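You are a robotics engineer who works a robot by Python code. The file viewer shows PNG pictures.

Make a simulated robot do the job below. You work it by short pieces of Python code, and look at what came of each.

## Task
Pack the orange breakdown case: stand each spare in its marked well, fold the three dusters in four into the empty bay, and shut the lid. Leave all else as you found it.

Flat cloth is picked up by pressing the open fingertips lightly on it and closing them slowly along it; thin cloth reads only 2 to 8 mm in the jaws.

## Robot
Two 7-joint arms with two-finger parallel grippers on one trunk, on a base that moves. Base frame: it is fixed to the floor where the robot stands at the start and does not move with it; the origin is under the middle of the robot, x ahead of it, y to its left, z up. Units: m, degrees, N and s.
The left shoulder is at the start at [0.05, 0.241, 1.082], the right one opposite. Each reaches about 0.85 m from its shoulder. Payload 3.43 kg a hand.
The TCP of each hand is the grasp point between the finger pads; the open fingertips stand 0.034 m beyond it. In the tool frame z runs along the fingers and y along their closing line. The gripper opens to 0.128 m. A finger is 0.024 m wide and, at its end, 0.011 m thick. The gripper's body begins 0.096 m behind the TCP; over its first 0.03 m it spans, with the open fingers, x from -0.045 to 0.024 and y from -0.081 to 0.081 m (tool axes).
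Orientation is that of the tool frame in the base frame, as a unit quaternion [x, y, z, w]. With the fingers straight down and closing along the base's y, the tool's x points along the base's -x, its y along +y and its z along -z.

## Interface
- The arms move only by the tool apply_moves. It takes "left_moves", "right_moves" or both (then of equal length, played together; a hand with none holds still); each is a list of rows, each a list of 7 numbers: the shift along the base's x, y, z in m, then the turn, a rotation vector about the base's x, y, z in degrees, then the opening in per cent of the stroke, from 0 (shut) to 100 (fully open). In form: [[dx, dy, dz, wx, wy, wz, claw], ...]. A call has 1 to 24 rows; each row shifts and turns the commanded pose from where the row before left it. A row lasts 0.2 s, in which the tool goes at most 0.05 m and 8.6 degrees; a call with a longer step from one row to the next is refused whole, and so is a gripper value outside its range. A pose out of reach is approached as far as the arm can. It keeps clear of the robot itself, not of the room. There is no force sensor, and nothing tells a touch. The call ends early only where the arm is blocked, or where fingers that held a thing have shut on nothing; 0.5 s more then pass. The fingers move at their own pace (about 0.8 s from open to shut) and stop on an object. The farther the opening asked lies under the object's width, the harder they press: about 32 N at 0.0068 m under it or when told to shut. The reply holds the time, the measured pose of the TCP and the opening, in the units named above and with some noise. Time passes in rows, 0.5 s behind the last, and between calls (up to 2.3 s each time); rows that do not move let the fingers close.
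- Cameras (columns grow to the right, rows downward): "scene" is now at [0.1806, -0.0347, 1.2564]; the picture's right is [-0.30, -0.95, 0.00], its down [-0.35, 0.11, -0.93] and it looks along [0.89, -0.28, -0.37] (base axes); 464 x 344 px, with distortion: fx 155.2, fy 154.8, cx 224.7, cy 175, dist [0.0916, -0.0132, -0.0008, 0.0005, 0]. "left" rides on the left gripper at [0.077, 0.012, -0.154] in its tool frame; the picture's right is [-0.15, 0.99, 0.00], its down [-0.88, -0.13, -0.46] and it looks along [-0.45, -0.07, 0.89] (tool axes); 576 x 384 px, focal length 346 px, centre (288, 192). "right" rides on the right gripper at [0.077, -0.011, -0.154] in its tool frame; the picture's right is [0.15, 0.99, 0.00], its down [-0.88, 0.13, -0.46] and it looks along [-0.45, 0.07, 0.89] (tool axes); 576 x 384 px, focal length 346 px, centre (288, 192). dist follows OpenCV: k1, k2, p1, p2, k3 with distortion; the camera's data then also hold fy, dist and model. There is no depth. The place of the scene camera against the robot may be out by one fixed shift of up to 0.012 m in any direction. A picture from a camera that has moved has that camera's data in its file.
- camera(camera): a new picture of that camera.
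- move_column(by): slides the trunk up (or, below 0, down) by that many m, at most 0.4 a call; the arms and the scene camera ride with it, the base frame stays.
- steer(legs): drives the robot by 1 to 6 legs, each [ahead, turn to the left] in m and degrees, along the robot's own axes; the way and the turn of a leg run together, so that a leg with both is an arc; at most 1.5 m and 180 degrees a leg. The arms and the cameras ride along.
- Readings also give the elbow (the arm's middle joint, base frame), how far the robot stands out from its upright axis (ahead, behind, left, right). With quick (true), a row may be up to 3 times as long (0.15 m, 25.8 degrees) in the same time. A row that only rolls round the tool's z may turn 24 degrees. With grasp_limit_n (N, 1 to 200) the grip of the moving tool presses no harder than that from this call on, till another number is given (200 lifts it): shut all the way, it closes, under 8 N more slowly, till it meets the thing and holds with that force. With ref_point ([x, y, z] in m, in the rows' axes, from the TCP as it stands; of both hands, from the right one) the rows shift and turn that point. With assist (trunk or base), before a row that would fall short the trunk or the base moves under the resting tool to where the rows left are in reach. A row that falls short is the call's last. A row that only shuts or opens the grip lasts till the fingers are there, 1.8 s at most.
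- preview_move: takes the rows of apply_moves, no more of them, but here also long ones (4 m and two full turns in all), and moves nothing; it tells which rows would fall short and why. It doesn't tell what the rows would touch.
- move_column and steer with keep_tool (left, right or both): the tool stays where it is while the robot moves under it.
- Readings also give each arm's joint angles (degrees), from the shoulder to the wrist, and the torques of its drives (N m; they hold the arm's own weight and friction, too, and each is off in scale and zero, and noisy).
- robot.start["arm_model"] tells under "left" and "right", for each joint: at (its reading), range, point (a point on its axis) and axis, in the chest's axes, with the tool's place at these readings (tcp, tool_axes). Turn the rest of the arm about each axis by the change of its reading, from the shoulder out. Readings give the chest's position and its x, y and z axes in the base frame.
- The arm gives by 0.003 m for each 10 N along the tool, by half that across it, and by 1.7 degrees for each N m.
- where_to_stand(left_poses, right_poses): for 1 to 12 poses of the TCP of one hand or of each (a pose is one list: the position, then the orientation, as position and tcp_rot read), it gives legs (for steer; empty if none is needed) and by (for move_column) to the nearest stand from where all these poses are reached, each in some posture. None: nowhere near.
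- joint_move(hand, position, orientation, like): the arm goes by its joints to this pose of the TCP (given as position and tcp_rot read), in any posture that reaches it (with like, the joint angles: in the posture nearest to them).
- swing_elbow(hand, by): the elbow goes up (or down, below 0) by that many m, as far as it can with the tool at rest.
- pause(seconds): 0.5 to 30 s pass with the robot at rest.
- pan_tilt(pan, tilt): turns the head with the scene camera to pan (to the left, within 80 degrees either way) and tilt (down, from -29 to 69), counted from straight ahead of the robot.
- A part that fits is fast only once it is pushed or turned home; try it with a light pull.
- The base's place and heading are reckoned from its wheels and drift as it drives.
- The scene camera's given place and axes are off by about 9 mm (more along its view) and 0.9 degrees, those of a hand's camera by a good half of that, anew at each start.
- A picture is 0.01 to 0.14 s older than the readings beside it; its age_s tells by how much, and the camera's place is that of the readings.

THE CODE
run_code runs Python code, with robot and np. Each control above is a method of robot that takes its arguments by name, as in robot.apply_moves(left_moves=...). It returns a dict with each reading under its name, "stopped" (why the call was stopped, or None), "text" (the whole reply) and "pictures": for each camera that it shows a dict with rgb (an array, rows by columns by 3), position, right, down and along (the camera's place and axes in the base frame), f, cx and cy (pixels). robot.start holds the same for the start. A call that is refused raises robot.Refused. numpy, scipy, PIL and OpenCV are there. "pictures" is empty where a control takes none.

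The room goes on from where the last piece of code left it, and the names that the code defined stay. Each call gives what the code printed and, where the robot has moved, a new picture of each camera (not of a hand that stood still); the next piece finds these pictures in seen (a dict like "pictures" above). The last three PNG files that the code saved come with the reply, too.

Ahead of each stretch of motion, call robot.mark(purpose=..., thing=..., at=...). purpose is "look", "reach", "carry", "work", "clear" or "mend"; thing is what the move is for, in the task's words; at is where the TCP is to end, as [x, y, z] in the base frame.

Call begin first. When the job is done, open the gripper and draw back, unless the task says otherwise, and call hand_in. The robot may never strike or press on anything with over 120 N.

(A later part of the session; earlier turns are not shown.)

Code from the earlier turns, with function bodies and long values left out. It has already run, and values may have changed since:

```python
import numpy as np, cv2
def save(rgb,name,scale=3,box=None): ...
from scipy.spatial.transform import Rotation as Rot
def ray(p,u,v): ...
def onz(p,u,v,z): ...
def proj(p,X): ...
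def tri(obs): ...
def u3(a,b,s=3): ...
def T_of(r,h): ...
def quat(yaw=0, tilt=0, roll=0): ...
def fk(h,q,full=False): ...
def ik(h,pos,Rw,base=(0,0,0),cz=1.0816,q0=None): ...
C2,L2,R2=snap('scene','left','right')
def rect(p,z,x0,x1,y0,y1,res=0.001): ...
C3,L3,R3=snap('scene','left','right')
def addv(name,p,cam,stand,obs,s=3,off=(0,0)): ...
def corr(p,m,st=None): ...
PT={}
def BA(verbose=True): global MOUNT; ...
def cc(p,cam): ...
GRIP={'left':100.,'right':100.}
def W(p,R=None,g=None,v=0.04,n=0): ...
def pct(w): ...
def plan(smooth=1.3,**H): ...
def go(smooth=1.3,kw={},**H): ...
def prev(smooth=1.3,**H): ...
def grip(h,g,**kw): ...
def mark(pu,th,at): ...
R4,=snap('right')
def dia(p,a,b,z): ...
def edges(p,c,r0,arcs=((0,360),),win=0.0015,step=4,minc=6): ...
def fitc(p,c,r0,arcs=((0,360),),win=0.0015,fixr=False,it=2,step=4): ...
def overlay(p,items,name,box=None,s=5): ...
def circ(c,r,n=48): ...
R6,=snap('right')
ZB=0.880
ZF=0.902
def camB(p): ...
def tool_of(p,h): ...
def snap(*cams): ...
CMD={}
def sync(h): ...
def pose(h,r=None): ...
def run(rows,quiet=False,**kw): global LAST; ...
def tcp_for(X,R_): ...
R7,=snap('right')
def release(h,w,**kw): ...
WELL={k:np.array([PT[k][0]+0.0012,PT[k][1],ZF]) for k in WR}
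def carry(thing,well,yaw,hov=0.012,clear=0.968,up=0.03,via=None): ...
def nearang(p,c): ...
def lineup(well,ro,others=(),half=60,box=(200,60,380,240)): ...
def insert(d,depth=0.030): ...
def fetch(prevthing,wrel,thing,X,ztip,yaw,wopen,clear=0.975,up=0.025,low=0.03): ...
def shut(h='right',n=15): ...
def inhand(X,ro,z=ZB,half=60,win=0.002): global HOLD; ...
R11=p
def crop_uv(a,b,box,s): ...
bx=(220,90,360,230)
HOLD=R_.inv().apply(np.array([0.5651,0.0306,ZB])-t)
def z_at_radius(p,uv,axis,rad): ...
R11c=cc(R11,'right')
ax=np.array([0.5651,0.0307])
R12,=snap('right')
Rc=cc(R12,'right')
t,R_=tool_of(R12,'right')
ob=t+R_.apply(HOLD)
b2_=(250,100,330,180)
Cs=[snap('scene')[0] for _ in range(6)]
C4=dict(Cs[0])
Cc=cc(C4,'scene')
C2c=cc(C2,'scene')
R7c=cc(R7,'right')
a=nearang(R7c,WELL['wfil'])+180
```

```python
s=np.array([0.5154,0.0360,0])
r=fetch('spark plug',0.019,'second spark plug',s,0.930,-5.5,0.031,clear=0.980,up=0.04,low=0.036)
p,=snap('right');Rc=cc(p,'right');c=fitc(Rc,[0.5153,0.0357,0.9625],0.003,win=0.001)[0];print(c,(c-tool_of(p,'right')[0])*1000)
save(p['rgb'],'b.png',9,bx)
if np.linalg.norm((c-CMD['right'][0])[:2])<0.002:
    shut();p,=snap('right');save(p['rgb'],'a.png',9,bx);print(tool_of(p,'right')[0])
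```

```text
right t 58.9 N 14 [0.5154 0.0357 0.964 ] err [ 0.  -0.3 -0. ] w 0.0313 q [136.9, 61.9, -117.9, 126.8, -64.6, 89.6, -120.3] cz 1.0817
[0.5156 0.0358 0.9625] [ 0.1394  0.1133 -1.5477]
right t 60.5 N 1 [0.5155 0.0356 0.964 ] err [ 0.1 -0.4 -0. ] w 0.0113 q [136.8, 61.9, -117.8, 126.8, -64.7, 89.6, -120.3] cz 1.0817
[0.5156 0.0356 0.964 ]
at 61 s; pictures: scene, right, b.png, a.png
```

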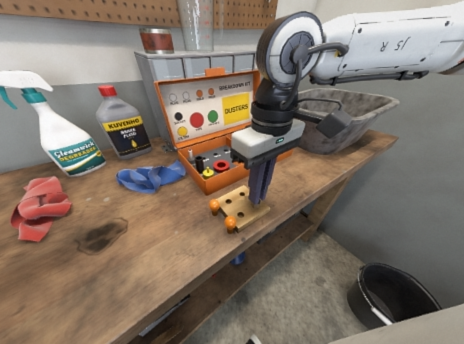

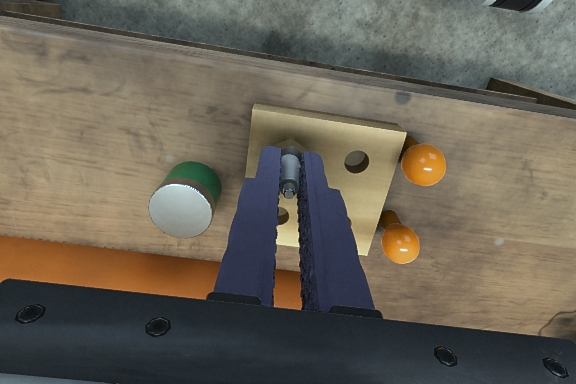

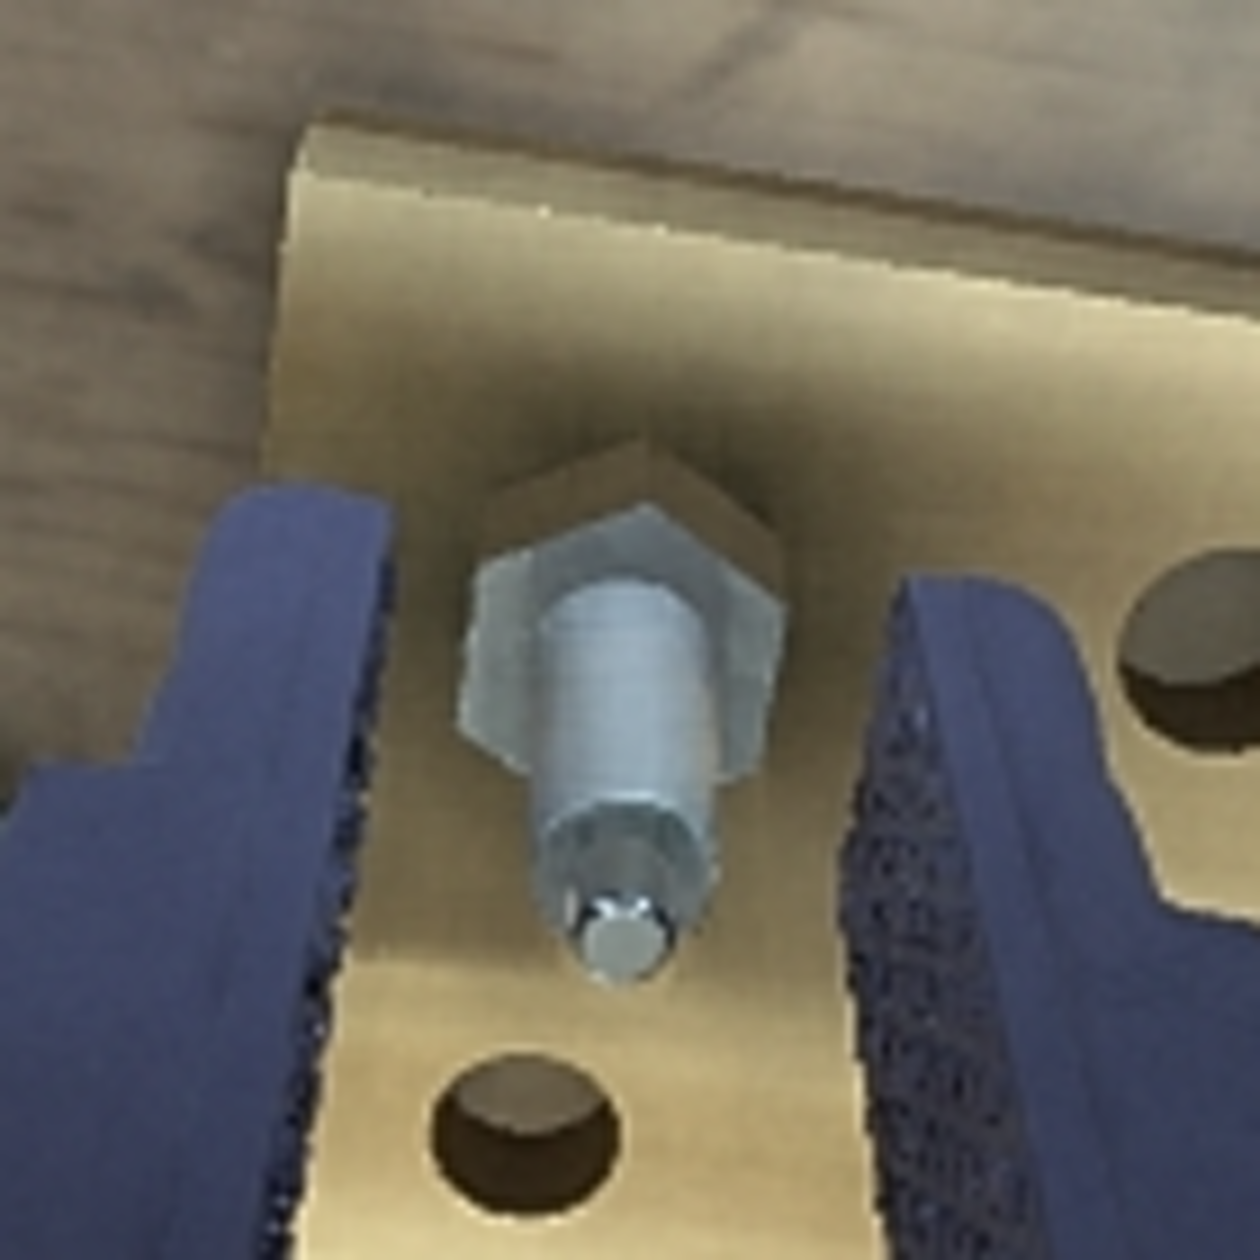

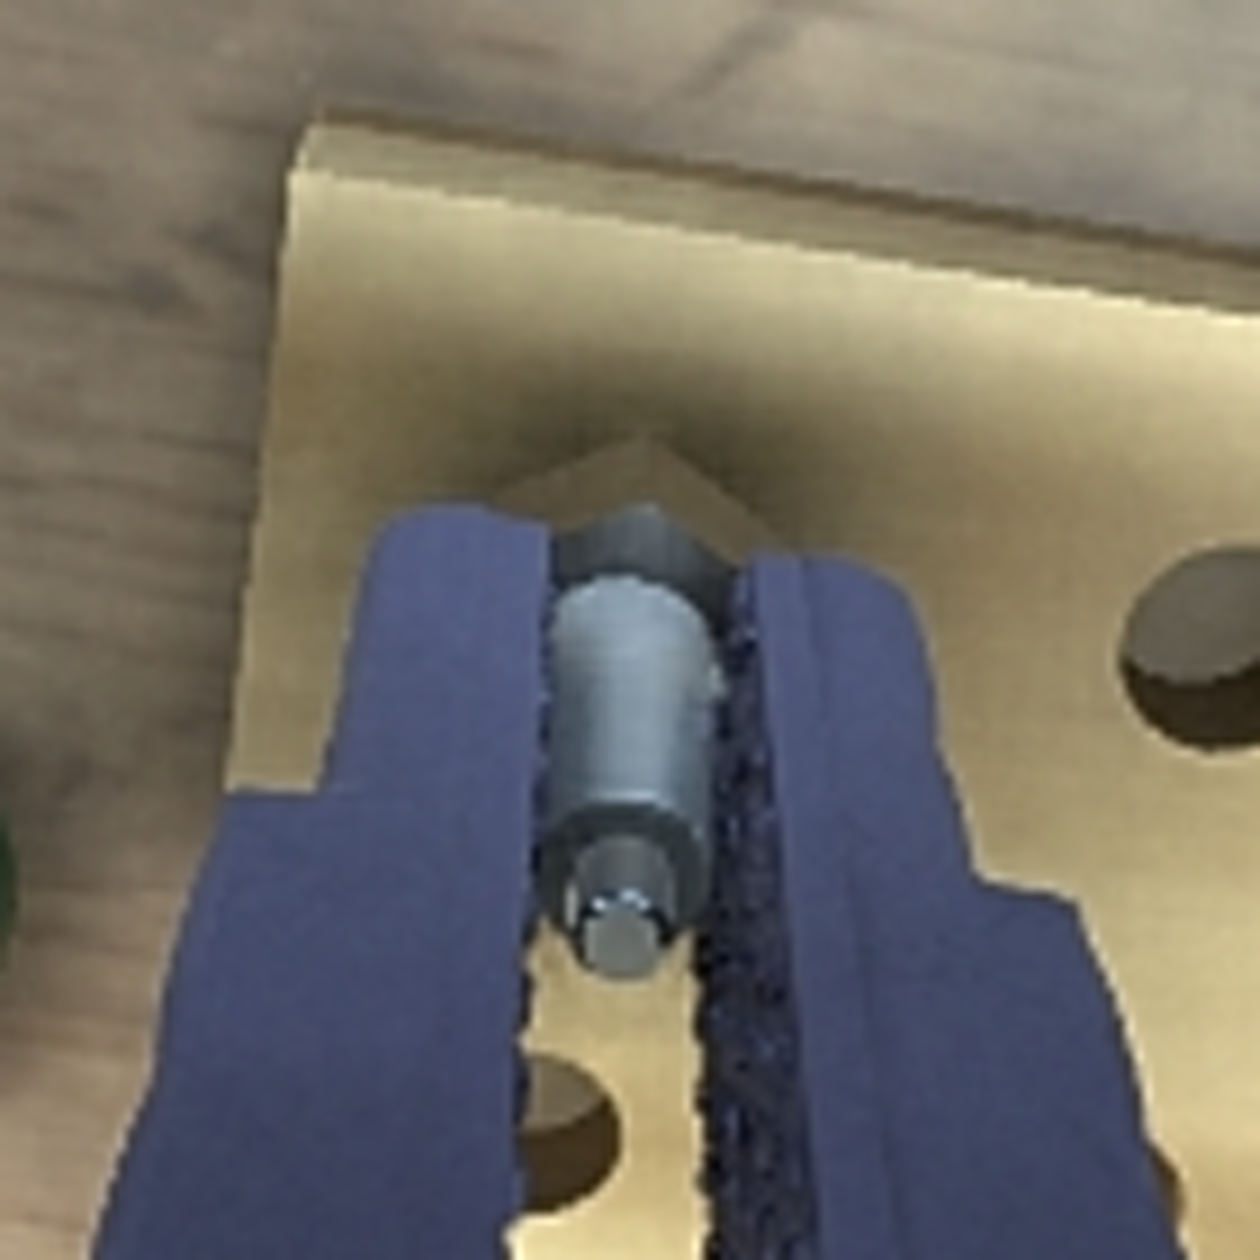

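```python
t,R_=tool_of(p,'right');HOLD=R_.inv().apply(np.array([0.5154,0.0357,0.889])-t);print(HOLD)
r=carry('second spark plug','p1',-5.5,up=0.028,clear=0.970,hov=0.014)
```

```text
[ 0.0001 -0.0001  0.075 ]
right t 63.5 N 13 [0.7798 0.0115 0.9912] err [ 0.4 -0.7  0.2] w 0.0111 q [115.2, 24.0, -115.7, 49.9, -63.0, 94.2, -158.2] cz 1.0815
at 64 s; pictures: scene, right
```

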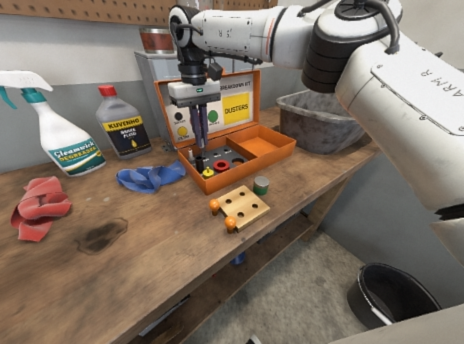

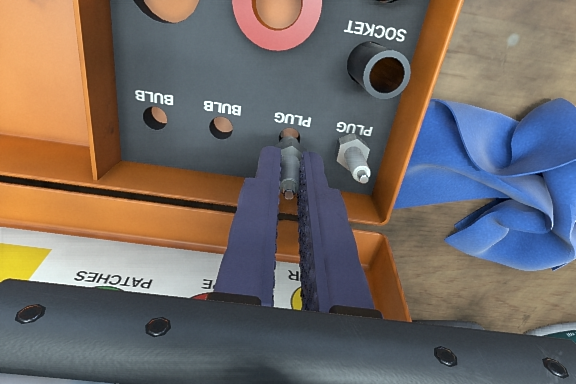

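```python
d,cb,cw,Rc=lineup('p1',0.007,others=('b2','b1'),half=50,box=(240,90,340,190))
```

```text
object bottom - expected [ 0.2019 -0.1718  0.    ] e 0.1 33 z 0.9161307268459662
well - model [-0.2586 -0.6264  0.    ] e 0.07 34
   b2 [-0.209  -0.2968  0.    ] 0.0083 0.05
   b1 [-0.129  -0.3165  0.    ] 0.0084 0.05
shift mm [-0.5897 -0.004   0.    ] tool err [ 0.3531 -0.6492  0.1302]
at 64 s; pictures: a.png
```

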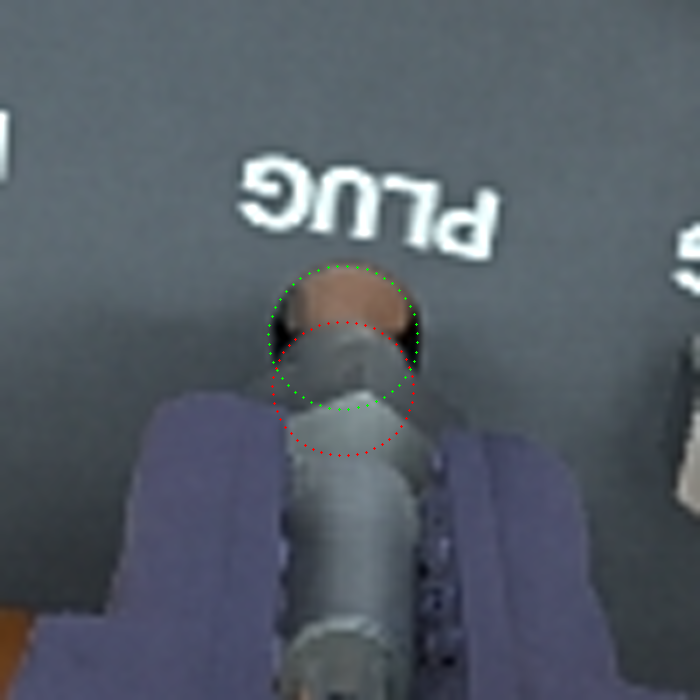

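```python
e=insert(np.array([-0.0005,0.0001,0]),0.0313)
```

```text
right t 65.0 N 6 [0.7795 0.0119 0.96  ] err [ 0.6 -0.4  0.3] w 0.0111 q [112.9, 25.7, -115.9, 53.6, -64.3, 90.5, -156.5] cz 1.0815
at 65 s; pictures: scene, right, b.png
```

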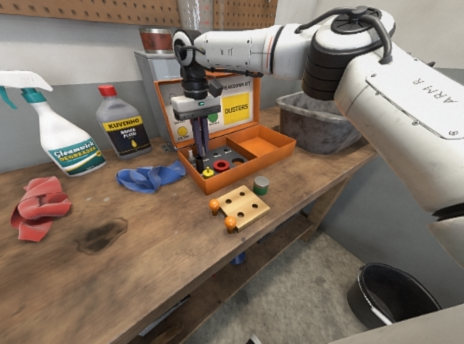

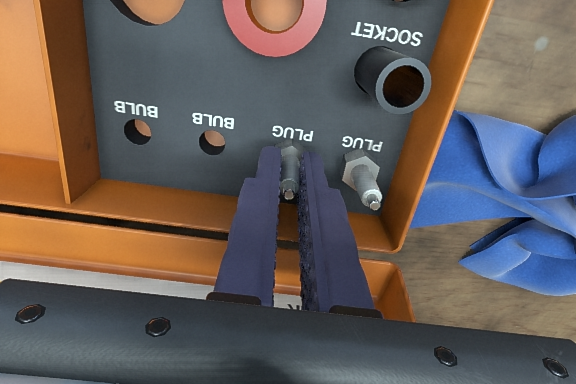

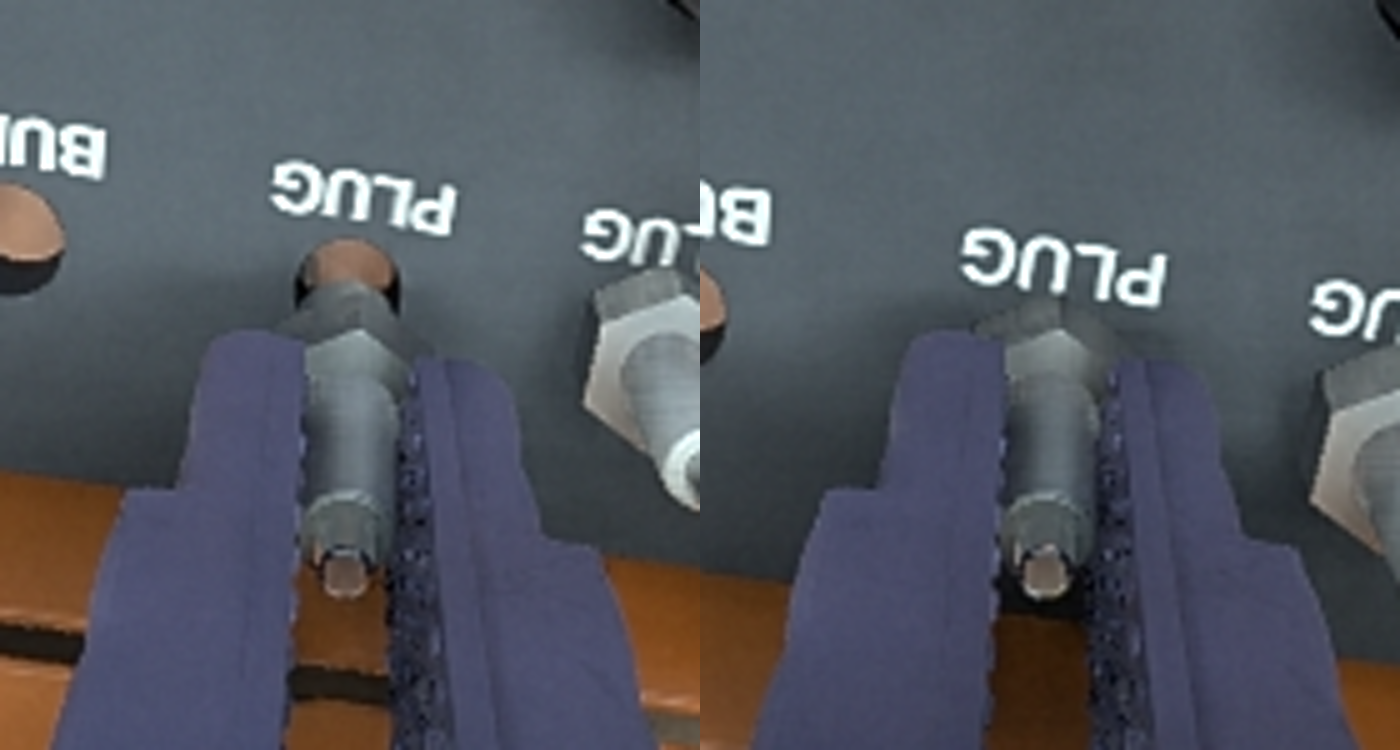

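```python
def fitsphere(p,c,r0=0.013,arcs=((0,360),),win=0.0015):
    # direction to the centre from the outline; returns uv of the centre and the apparent radius
    c=np.array(c,float)
    for _ in range(3):
        d=c-p['position'];D=np.linalg.norm(d);d/=D;e1=np.cross(p['down'],d);e1/=np.linalg.norm(e1);e2=np.cross(d,e1)
        B=np.stack([e1,e2,d]);q=dict(p);q.update(position=B@(p['position']-c),right=B@p['right'],down=B@p['down'],along=B@p['along'])
        c2,rr_,e,E=fitc(q,[0,0,0],r0,arcs,win,it=1);c=c+B.T@c2;r0=rr_;win=0.001
    return c,rr_,e
for k in ('bulb1','bulb2'):
    o=[]
    for q in (R11,R4,R3):
        qc=cc(q,'right');c,rr_,e=fitsphere(qc,PT[k]);o.append((qc,*proj(qc,c)[0]));print(k,c,rr_,e)
    print(tri(o))
    globals()[k]=onz(*o[0],0.9165)
print(bulb1,bulb2)
r=fetch('second spark plug',0.019,'bulb',bulb2,0.9065,-15,0.045,clear=0.980,up=0.04,low=0.03)
p,=snap('right');Rc=cc(p,'right');c,rr_,e=fitsphere(Rc,bulb2);t,R_=tool_of(p,'right');c=onz(Rc,*proj(Rc,c)[0],0.9165);print(c,rr_,R_.inv().apply(c-t)*1000)
cb,Rc=inhand(c,0.0075)
```

```text
bulb1 [0.5136 0.12   0.9158] 0.013016451927993682 0.0002448418095025726
bulb1 [0.5136 0.121  0.9164] 0.012971193695059616 0.00021865761391361843
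bulb1 [0.513  0.1196 0.9158] 0.012580187261122294 0.00021496481702417032
(array([0.5132, 0.1193, 0.9183]), [0.000436372847012782, 0.0003486241955830253, 0.00030061503260434013])
bulb2 [0.5751 0.1186 0.9166] 0.013027328341495416 0.00018692089062278053
bulb2 [0.5749 0.1189 0.9168] 0.012875687034826139 0.00022485576138371946
bulb2 [0.5742 0.1175 0.9161] 0.013070933162394062 0.00015861981204239213
(array([0.5739, 0.1173, 0.9193]), [4.3383138940498796e-05, 0.00022307462027670318, 0.00023396784808371525])
[0.5135 0.1196 0.9165] [0.5752 0.1186 0.9165]
right t 68.8 N 13 [0.5753 0.1178 0.9397] err [ 0.1 -0.8 -0.8] w 0.0451 q [129.4, 40.6, -118.2, 116.0, -63.7, 77.8, -105.3] cz 1.0812
[0.5754 0.1184 0.9165] 0.01325442103569917 [ 0.5385  0.2328 23.167 ]
bottom [0.5761 0.1183 0.88  ] e 0.03881594485268501 39 HOLD [-0.0002  0.0003  0.0597]
at 69 s; pictures: scene, right, a.png
```

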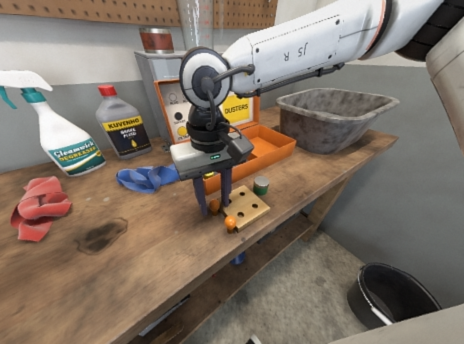

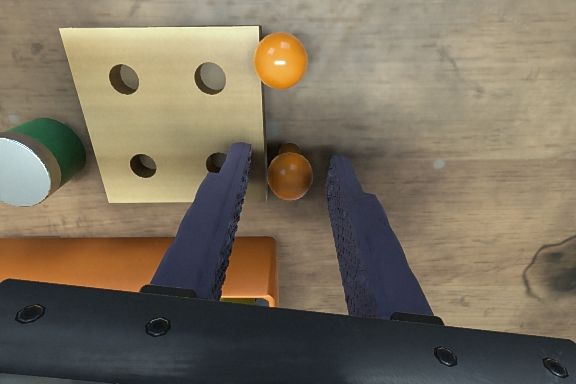

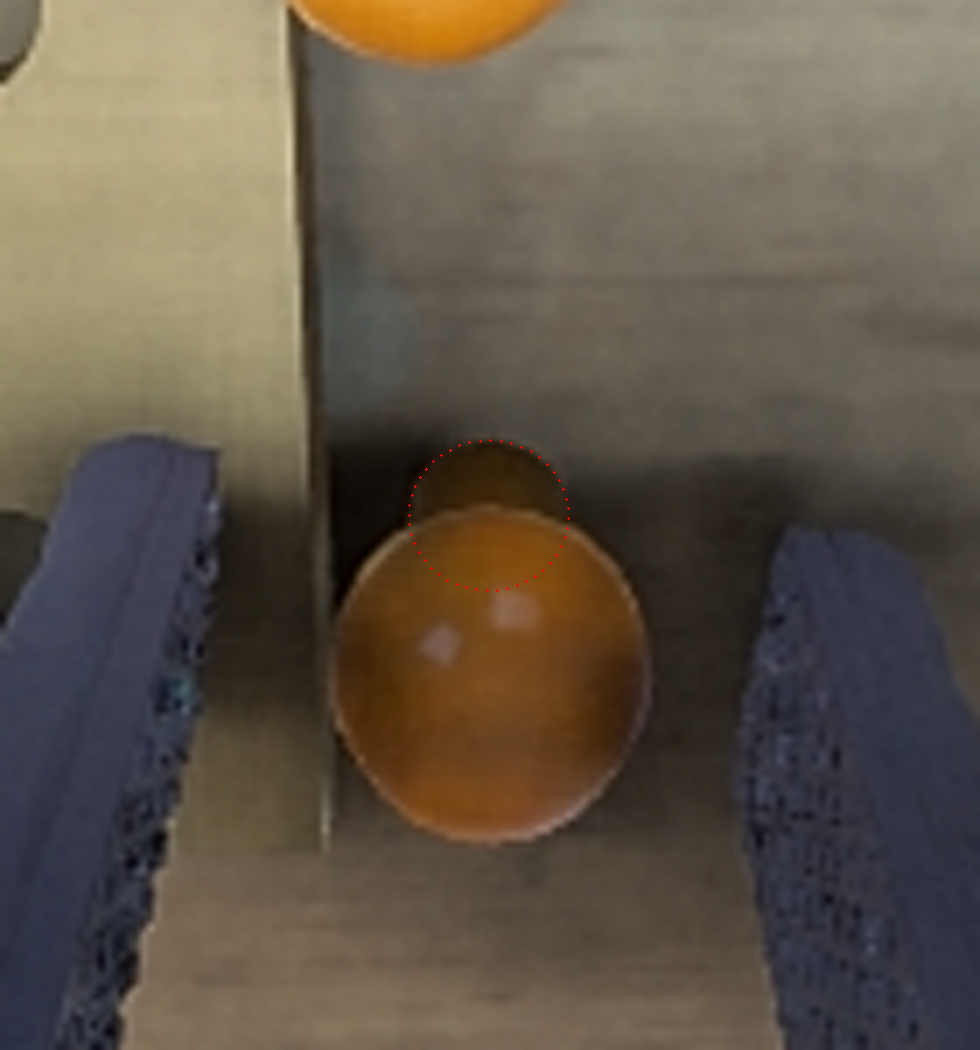

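```python
shut(n=7);cb,Rc=inhand(cb,0.0075,win=0.001)
```

```text
right t 70.7 N 1 [0.575  0.1179 0.9402] err [-0.2 -0.7 -0.3] w 0.025 q [129.5, 40.6, -118.1, 116.0, -63.6, 77.8, -105.3] cz 1.0811
bottom [0.576 0.118 0.88 ] e 0.04456647897151892 39 HOLD [-0.0004  0.      0.0602]
at 71 s; pictures: scene, right, a.png
```

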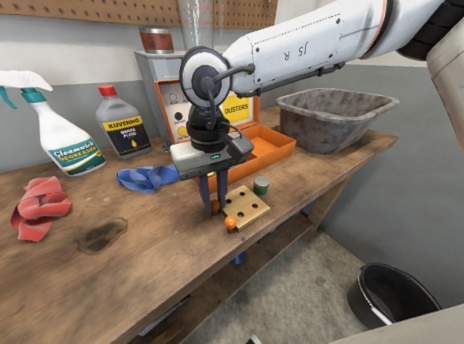

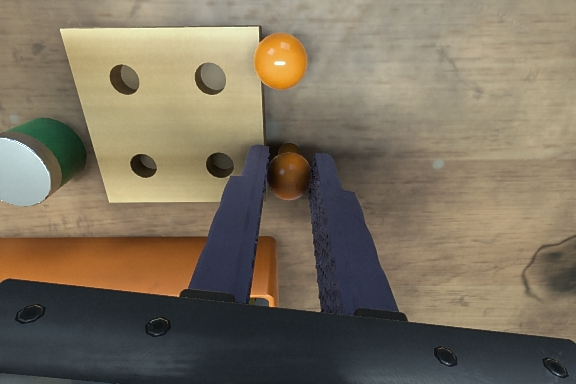

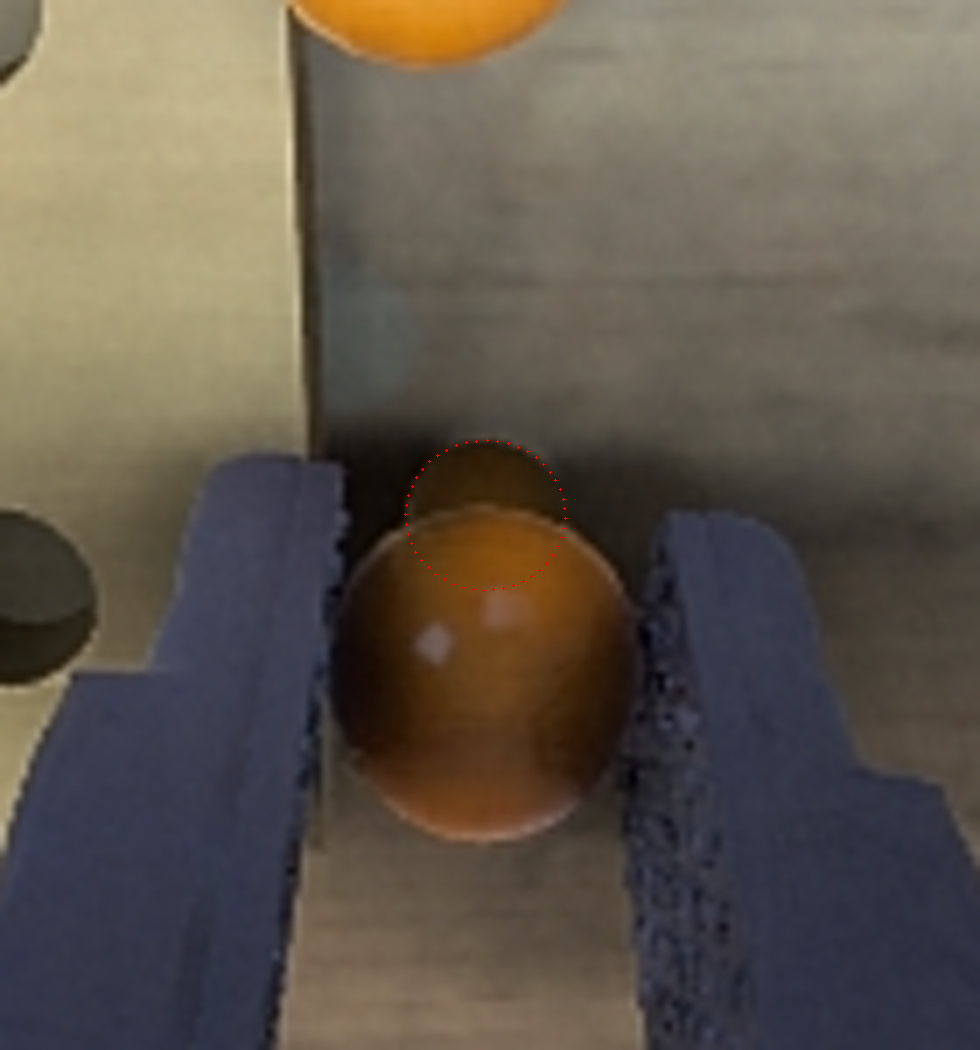

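```python
r=carry('bulb','b2',-15,up=0.03,clear=0.968,hov=0.012)
```

```text
right t 73.8 N 13 [ 0.7742 -0.0383  0.9739] err [ 0.1 -0.8 -0.3] w 0.025 q [114.9, 29.2, -118.3, 51.0, -63.8, 92.2, -153.6] cz 1.0811
at 74 s; pictures: scene, right
```

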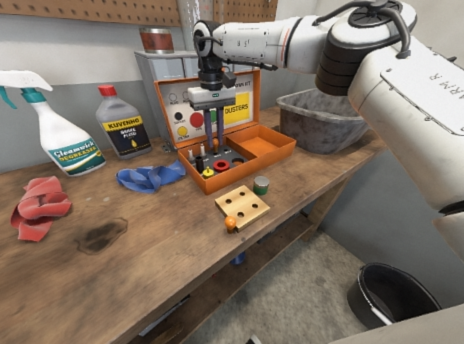

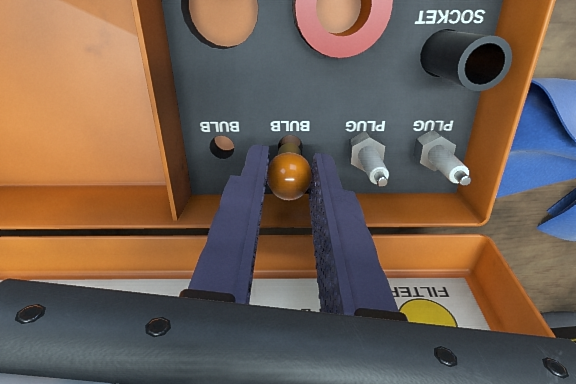

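```python
d,cb,cw,Rc=lineup('b2',0.0075,others=('b1',),half=55,box=(240,100,340,200))
```

```text
object bottom - expected [ 0.0664 -0.0236  0.    ] e 0.07 31 z 0.9137064105252889
well - model [-0.3684  0.2189  0.    ] e 0.08 37
   b1 [ 0.1132 -0.1051  0.    ] 0.0084 0.05
shift mm [-0.8929  0.8712  0.    ] tool err [ 0.4844 -0.651  -0.2934]
at 74 s; pictures: a.png
```

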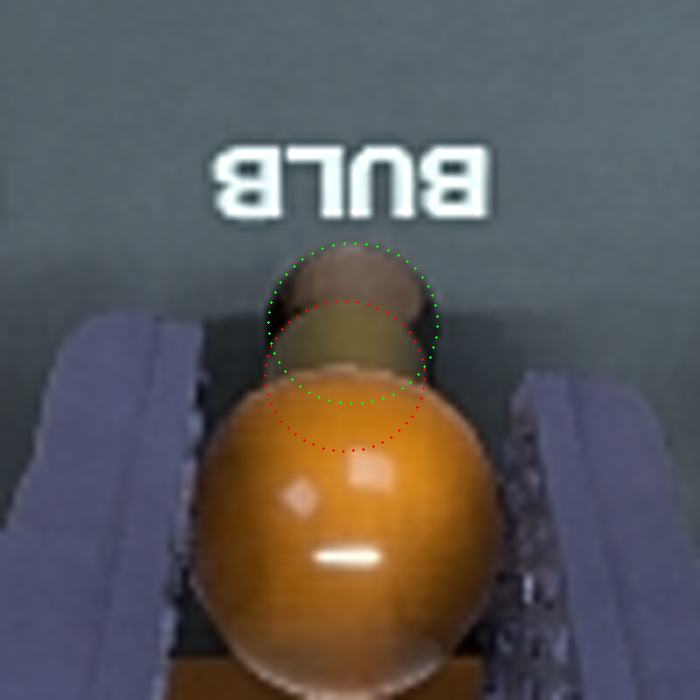

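```python
e=insert(np.array([-0.0006,0.0006,0]),0.029)
```

```text
right t 75.2 N 6 [ 0.7736 -0.0379  0.945 ] err [ 0.1 -1.  -0.2] w 0.025 q [112.7, 30.7, -118.4, 54.2, -64.9, 88.9, -152.1] cz 1.0811
at 75 s; pictures: scene, right, b.png
```

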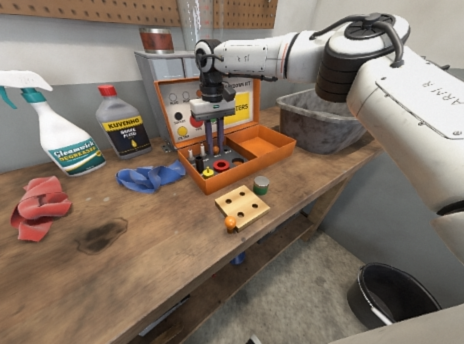

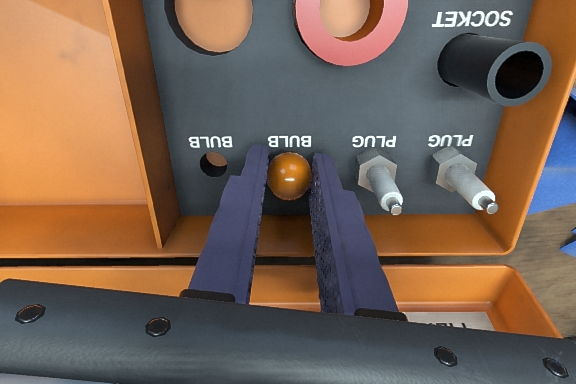

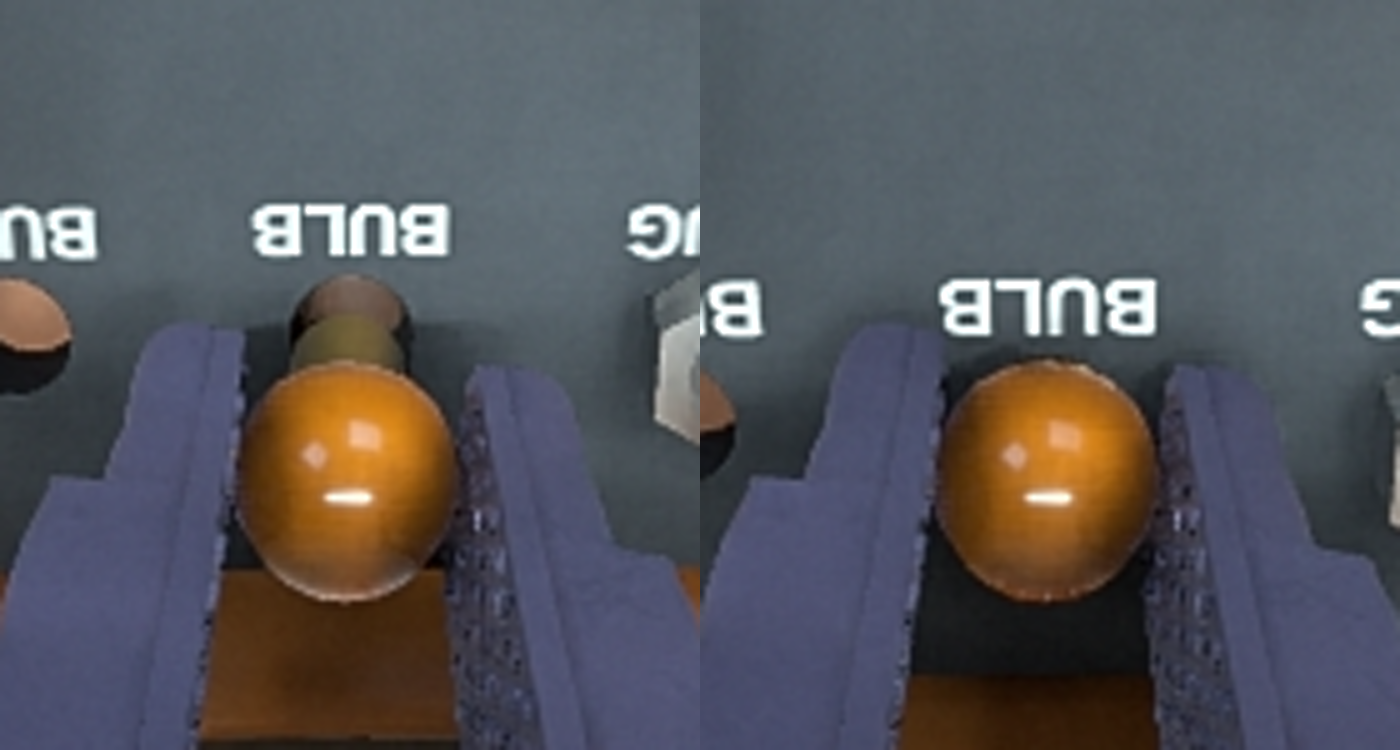

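```python
O=np.array([0.640,0.1007,0]);th=np.radians(-5.6);U=np.array([np.cos(th),np.sin(th),0]);Vv=np.array([np.sin(th),-np.cos(th),0])
def uvz(X): X=np.array(X);return np.array([(X-O)@U,(X-O)@Vv,X[2]])
def xyz(u,v,z): return O+u*U+v*Vv+[0,0,z]
R3c=cc(R3,'right');C3c=cc(C3,'scene');L3c=cc(L3,'left')
for nm,o in dict(green=[(R3c,*u3(462,847)),(C3c,*u3(639,349)),(L3c,*u3(40,912))],yellow=[(R3c,*u3(733,836)),(C3c,*u3(546,394))]).items():
    X,e=tri(o);print(nm,uvz(X),e)
for k in ('lidL','lidR','tabL','tabR','cBL','cBR','cFR','dF','dB'): print(k,uvz(PT[k]))
print(uvz(WELL['b1']))
RB=Rot.from_euler('z',-5.6,degrees=True)*Rot.from_euler('y',-6,degrees=True)*quat(-90)
b=bulb1+[0.0005,0.0003,0]
r=fetch('bulb',0.032,'second bulb',b,0.907,RB,0.041,clear=0.978,up=0.045,low=0.03)
p,=snap('right');Rc=cc(p,'right');c,rr_,e=fitsphere(Rc,[b[0],b[1],0.915]);t,R_=tool_of(p,'right');c=onz(Rc,*proj(Rc,c)[0],0.915);print(c,rr_,R_.inv().apply(c-t)*1000)
cb,Rc=inhand(c,0.0075)
```

```text
green [0.2316 0.1722 1.0058] [0.00015952283955021464, 0.0006252712912648115, 0.0007121222453030005]
yellow [0.2265 0.0436 0.9819] [0.0009657052926715919, 0.0009657052926718702]
lidL [ 0.233  -0.0008  1.1298]
lidR [0.2279 0.3822 1.1287]
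tabL [0.2306 0.1538 1.1485]
tabR [0.2289 0.223  1.1484]
cBL [ 0.1867 -0.0009  0.9407]
cBR [0.186  0.3796 0.9409]
cFR [-0.0005  0.3779  0.9408]
dF [0.0014 0.1978 0.9387]
dB [0.1836 0.199  0.9385]
[0.1472 0.1715 0.902 ]
right t 80.0 N 18 [0.511  0.1193 0.9408] err [ 0.6 -1.  -0. ] w 0.0409 q [142.7, 44.1, -124.6, 134.4, -65.2, 69.7, -14.0] cz 1.0822
[0.517  0.1201 0.915 ] 0.013149377551899958 [ 1.8425  1.0026 26.2104]
bottom [0.517  0.1198 0.88  ] e 0.0520031024938178 40 HOLD [ 0.0015 -0.0027  0.061 ]
at 80 s; pictures: scene, right, a.png
```

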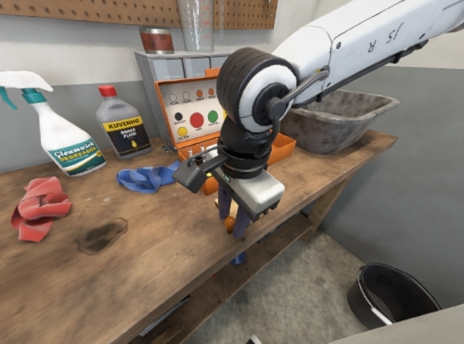

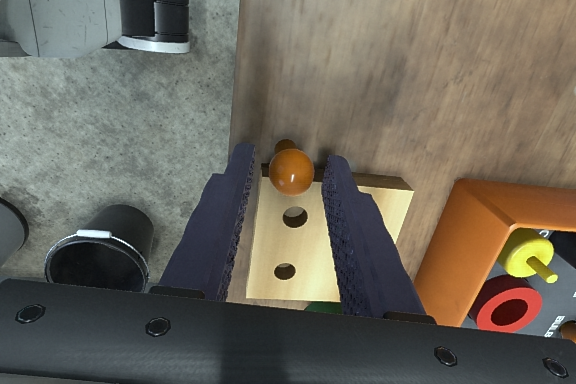

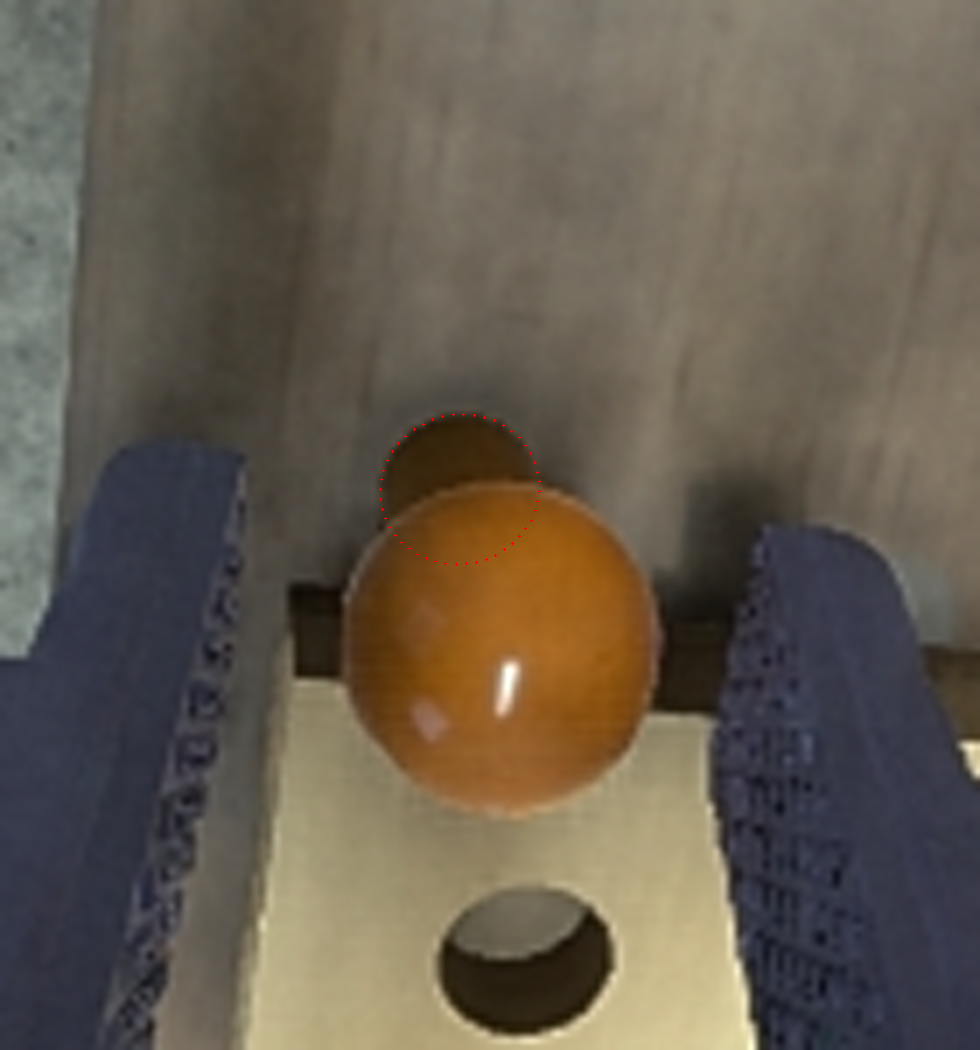

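```python
sh=CMD['right'][1].apply([0.0008,0.0011,0]);sh[2]=0
r=run({'right':[[*map(float,sh),0,0,0,GRIP['right']],[0,0,0,0,0,0,0]]},grasp_limit_n=7)
cb,Rc=inhand(cb,0.0075,win=0.0012);DW=cb-[*(bulb1[:2]+[0.0006,-0.0003]),ZB];print(DW)
RT=Rot.from_euler('z',0)
tg=tcp_for([*WELL['b1'][:2],ZF+0.012],RB)
for dz in (0.0,-0.029,0.04):
    c=tg+[0,0,dz];print(dz,[uvz(c+RB.apply([0,0.081,-a])) for a in (0.096,0.126,0.16)])
```

```text
right t 81.7 N 2 [0.5126 0.1198 0.9407] err [ 1.  -1.2 -0.1] w 0.025 q [142.5, 44.0, -124.5, 134.0, -65.2, 69.7, -14.1] cz 1.0822
bottom [0.5173 0.1198 0.88  ] e 0.08801117135694408 40 HOLD [ 0.0007 -0.0038  0.0609]
[0.0033 0.0004 0.    ]
0.0 [array([0.2152, 0.1722, 1.0789]), array([0.2121, 0.1722, 1.1087]), array([0.2085, 0.1722, 1.1425])]
-0.029 [array([0.2152, 0.1722, 1.0499]), array([0.2121, 0.1722, 1.0797]), array([0.2085, 0.1722, 1.1135])]
0.04 [array([0.2152, 0.1722, 1.1189]), array([0.2121, 0.1722, 1.1487]), array([0.2085, 0.1722, 1.1825])]
at 82 s; pictures: scene, right, a.png
```

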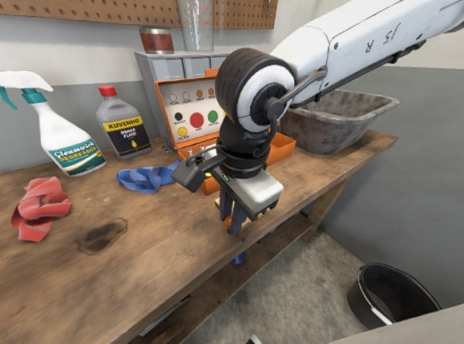

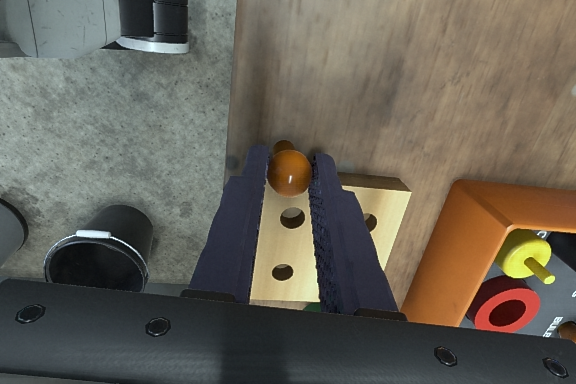

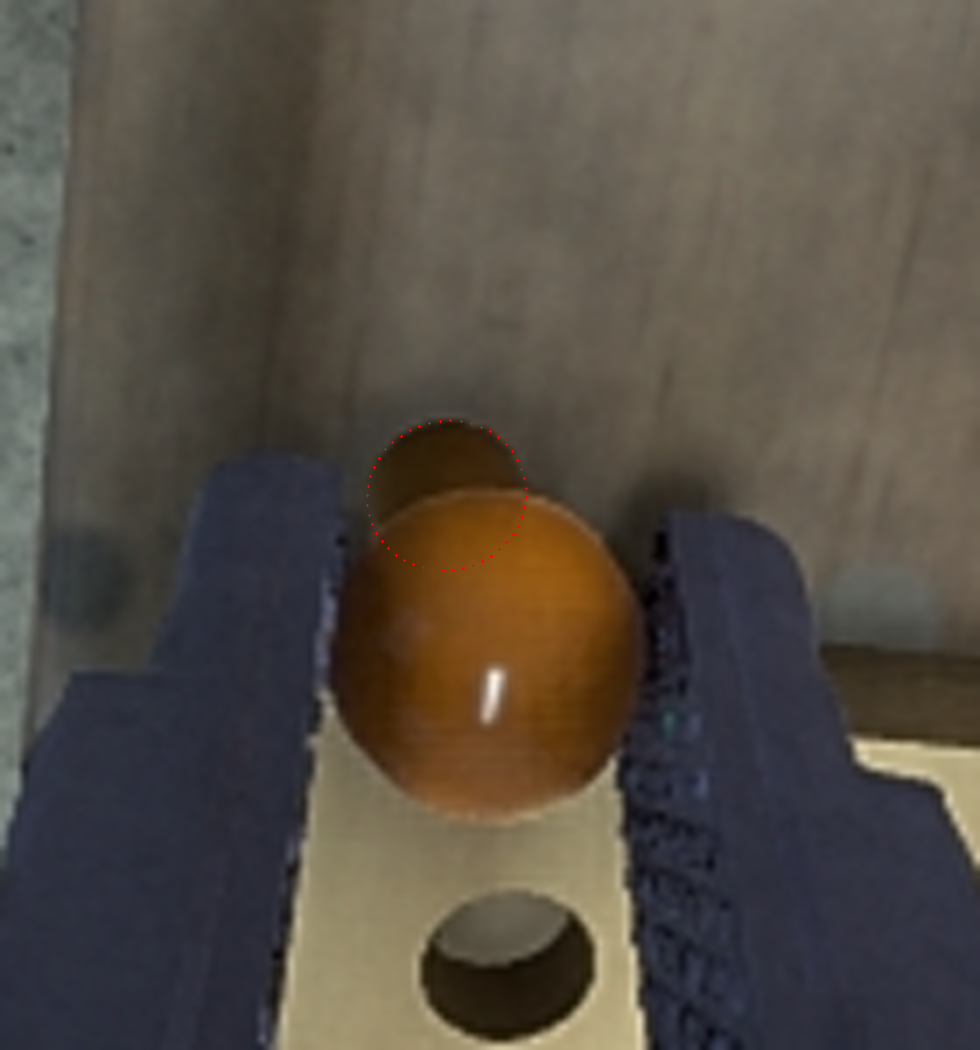

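```python
WELL0={k:v.copy() for k,v in WELL.items()}
for k in WELL: WELL[k]=WELL0[k]+[0.003,0,0]
r=carry('second bulb','b1',RB,up=0.03,clear=0.966,hov=0.012)
```

```text
right t 85.0 N 15 [ 0.7706 -0.086   0.9749] err [ 0.4 -1.2 -0. ] w 0.025 q [119.7, 36.7, -124.4, 58.2, -63.5, 84.3, -75.2] cz 1.0816
at 85 s; pictures: scene, right
```

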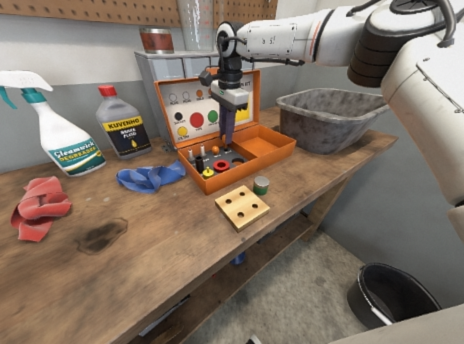

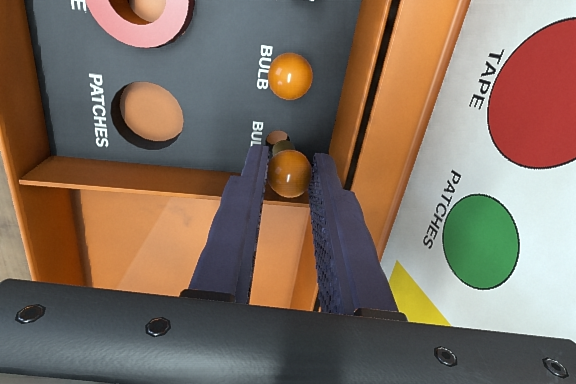

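```python
d,cb,cw,Rc=lineup('b1',0.0075,others=('wtin',),half=55,box=(235,100,335,200));save(Rc['rgb'],'b.png',10,(235,100,335,200))
```

```text
object bottom - expected [-0.0628  0.0671  0.    ] e 0.05 34 z 0.9141015127788722
well - model [-0.5606 -0.1068  0.    ] e 0.12 37
   wtin [-0.6822 -0.0104  0.    ] 0.0221 0.08
shift mm [-3.0325  1.5292  0.    ] tool err [ 2.4754 -1.8491  0.0976]
at 85 s; pictures: a.png, b.png
```

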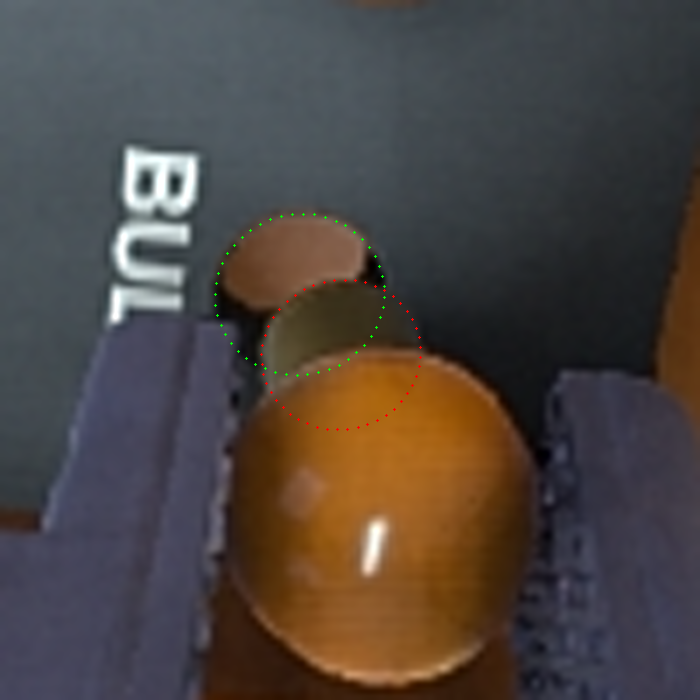

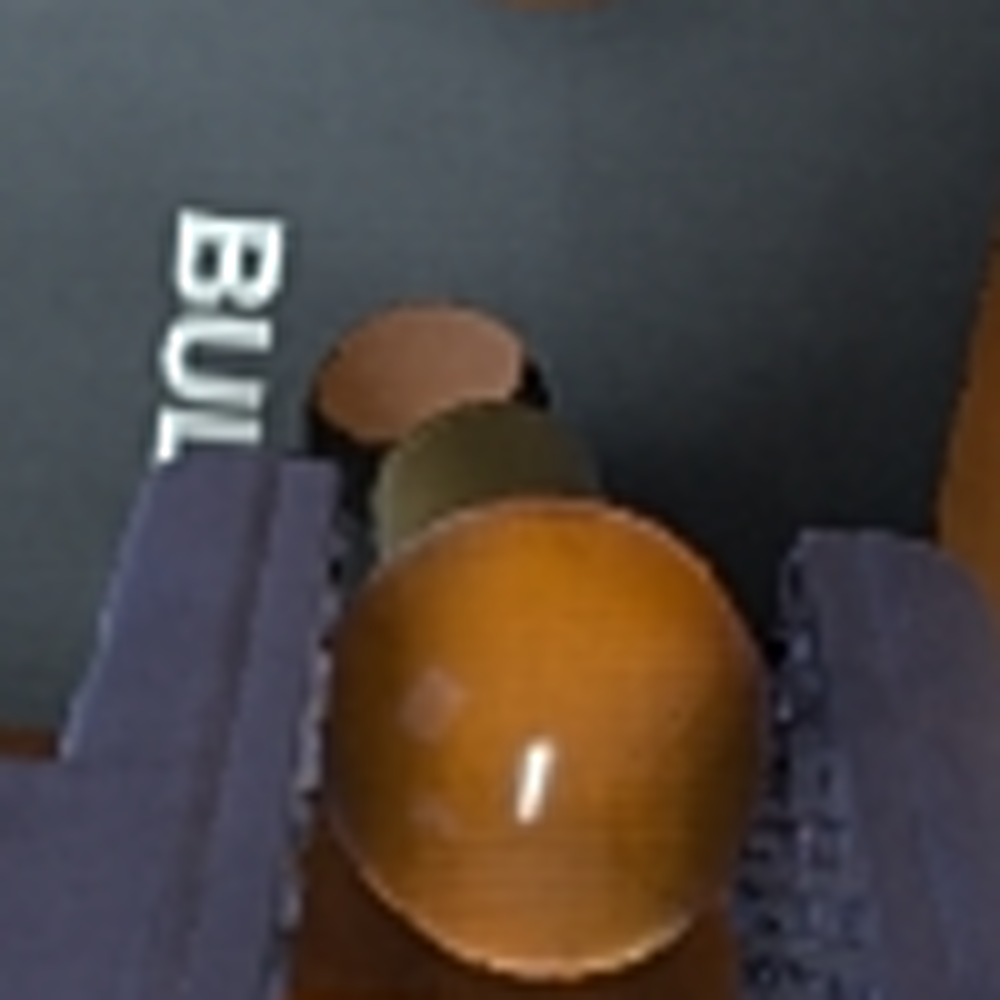

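```python
r=go(right=[W(CMD['right'][0]+d+[0,0,-0.005],v=0.005)])
WELL['b1']=cw
```

```text
right t 86.1 N 3 [ 0.767  -0.0843  0.9699] err [-0.1 -1.  -0. ] w 0.025 q [119.9, 37.6, -124.5, 60.3, -63.9, 83.5, -74.2] cz 1.0816
at 86 s; pictures: scene, right
```

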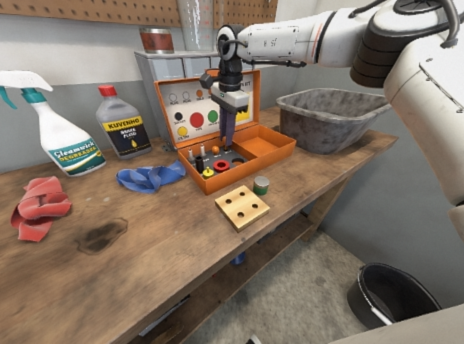

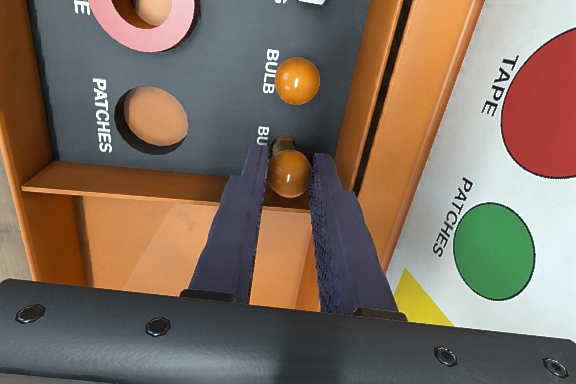

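```python
d,cb,cw,Rc=lineup('b1',0.0075,others=('wtin',),half=55,box=(235,100,335,200))
```

```text
object bottom - expected [-0.1554  0.0936  0.    ] e 0.1 36 z 0.9090748844248985
well - model [-0.3021  0.171   0.    ] e 0.1 37
   wtin [-0.9316 -0.0881  0.    ] 0.0221 0.07
shift mm [0.5557 0.1312 0.    ] tool err [ 1.7426 -1.8472  0.0722]
at 86 s; pictures: a.png
```

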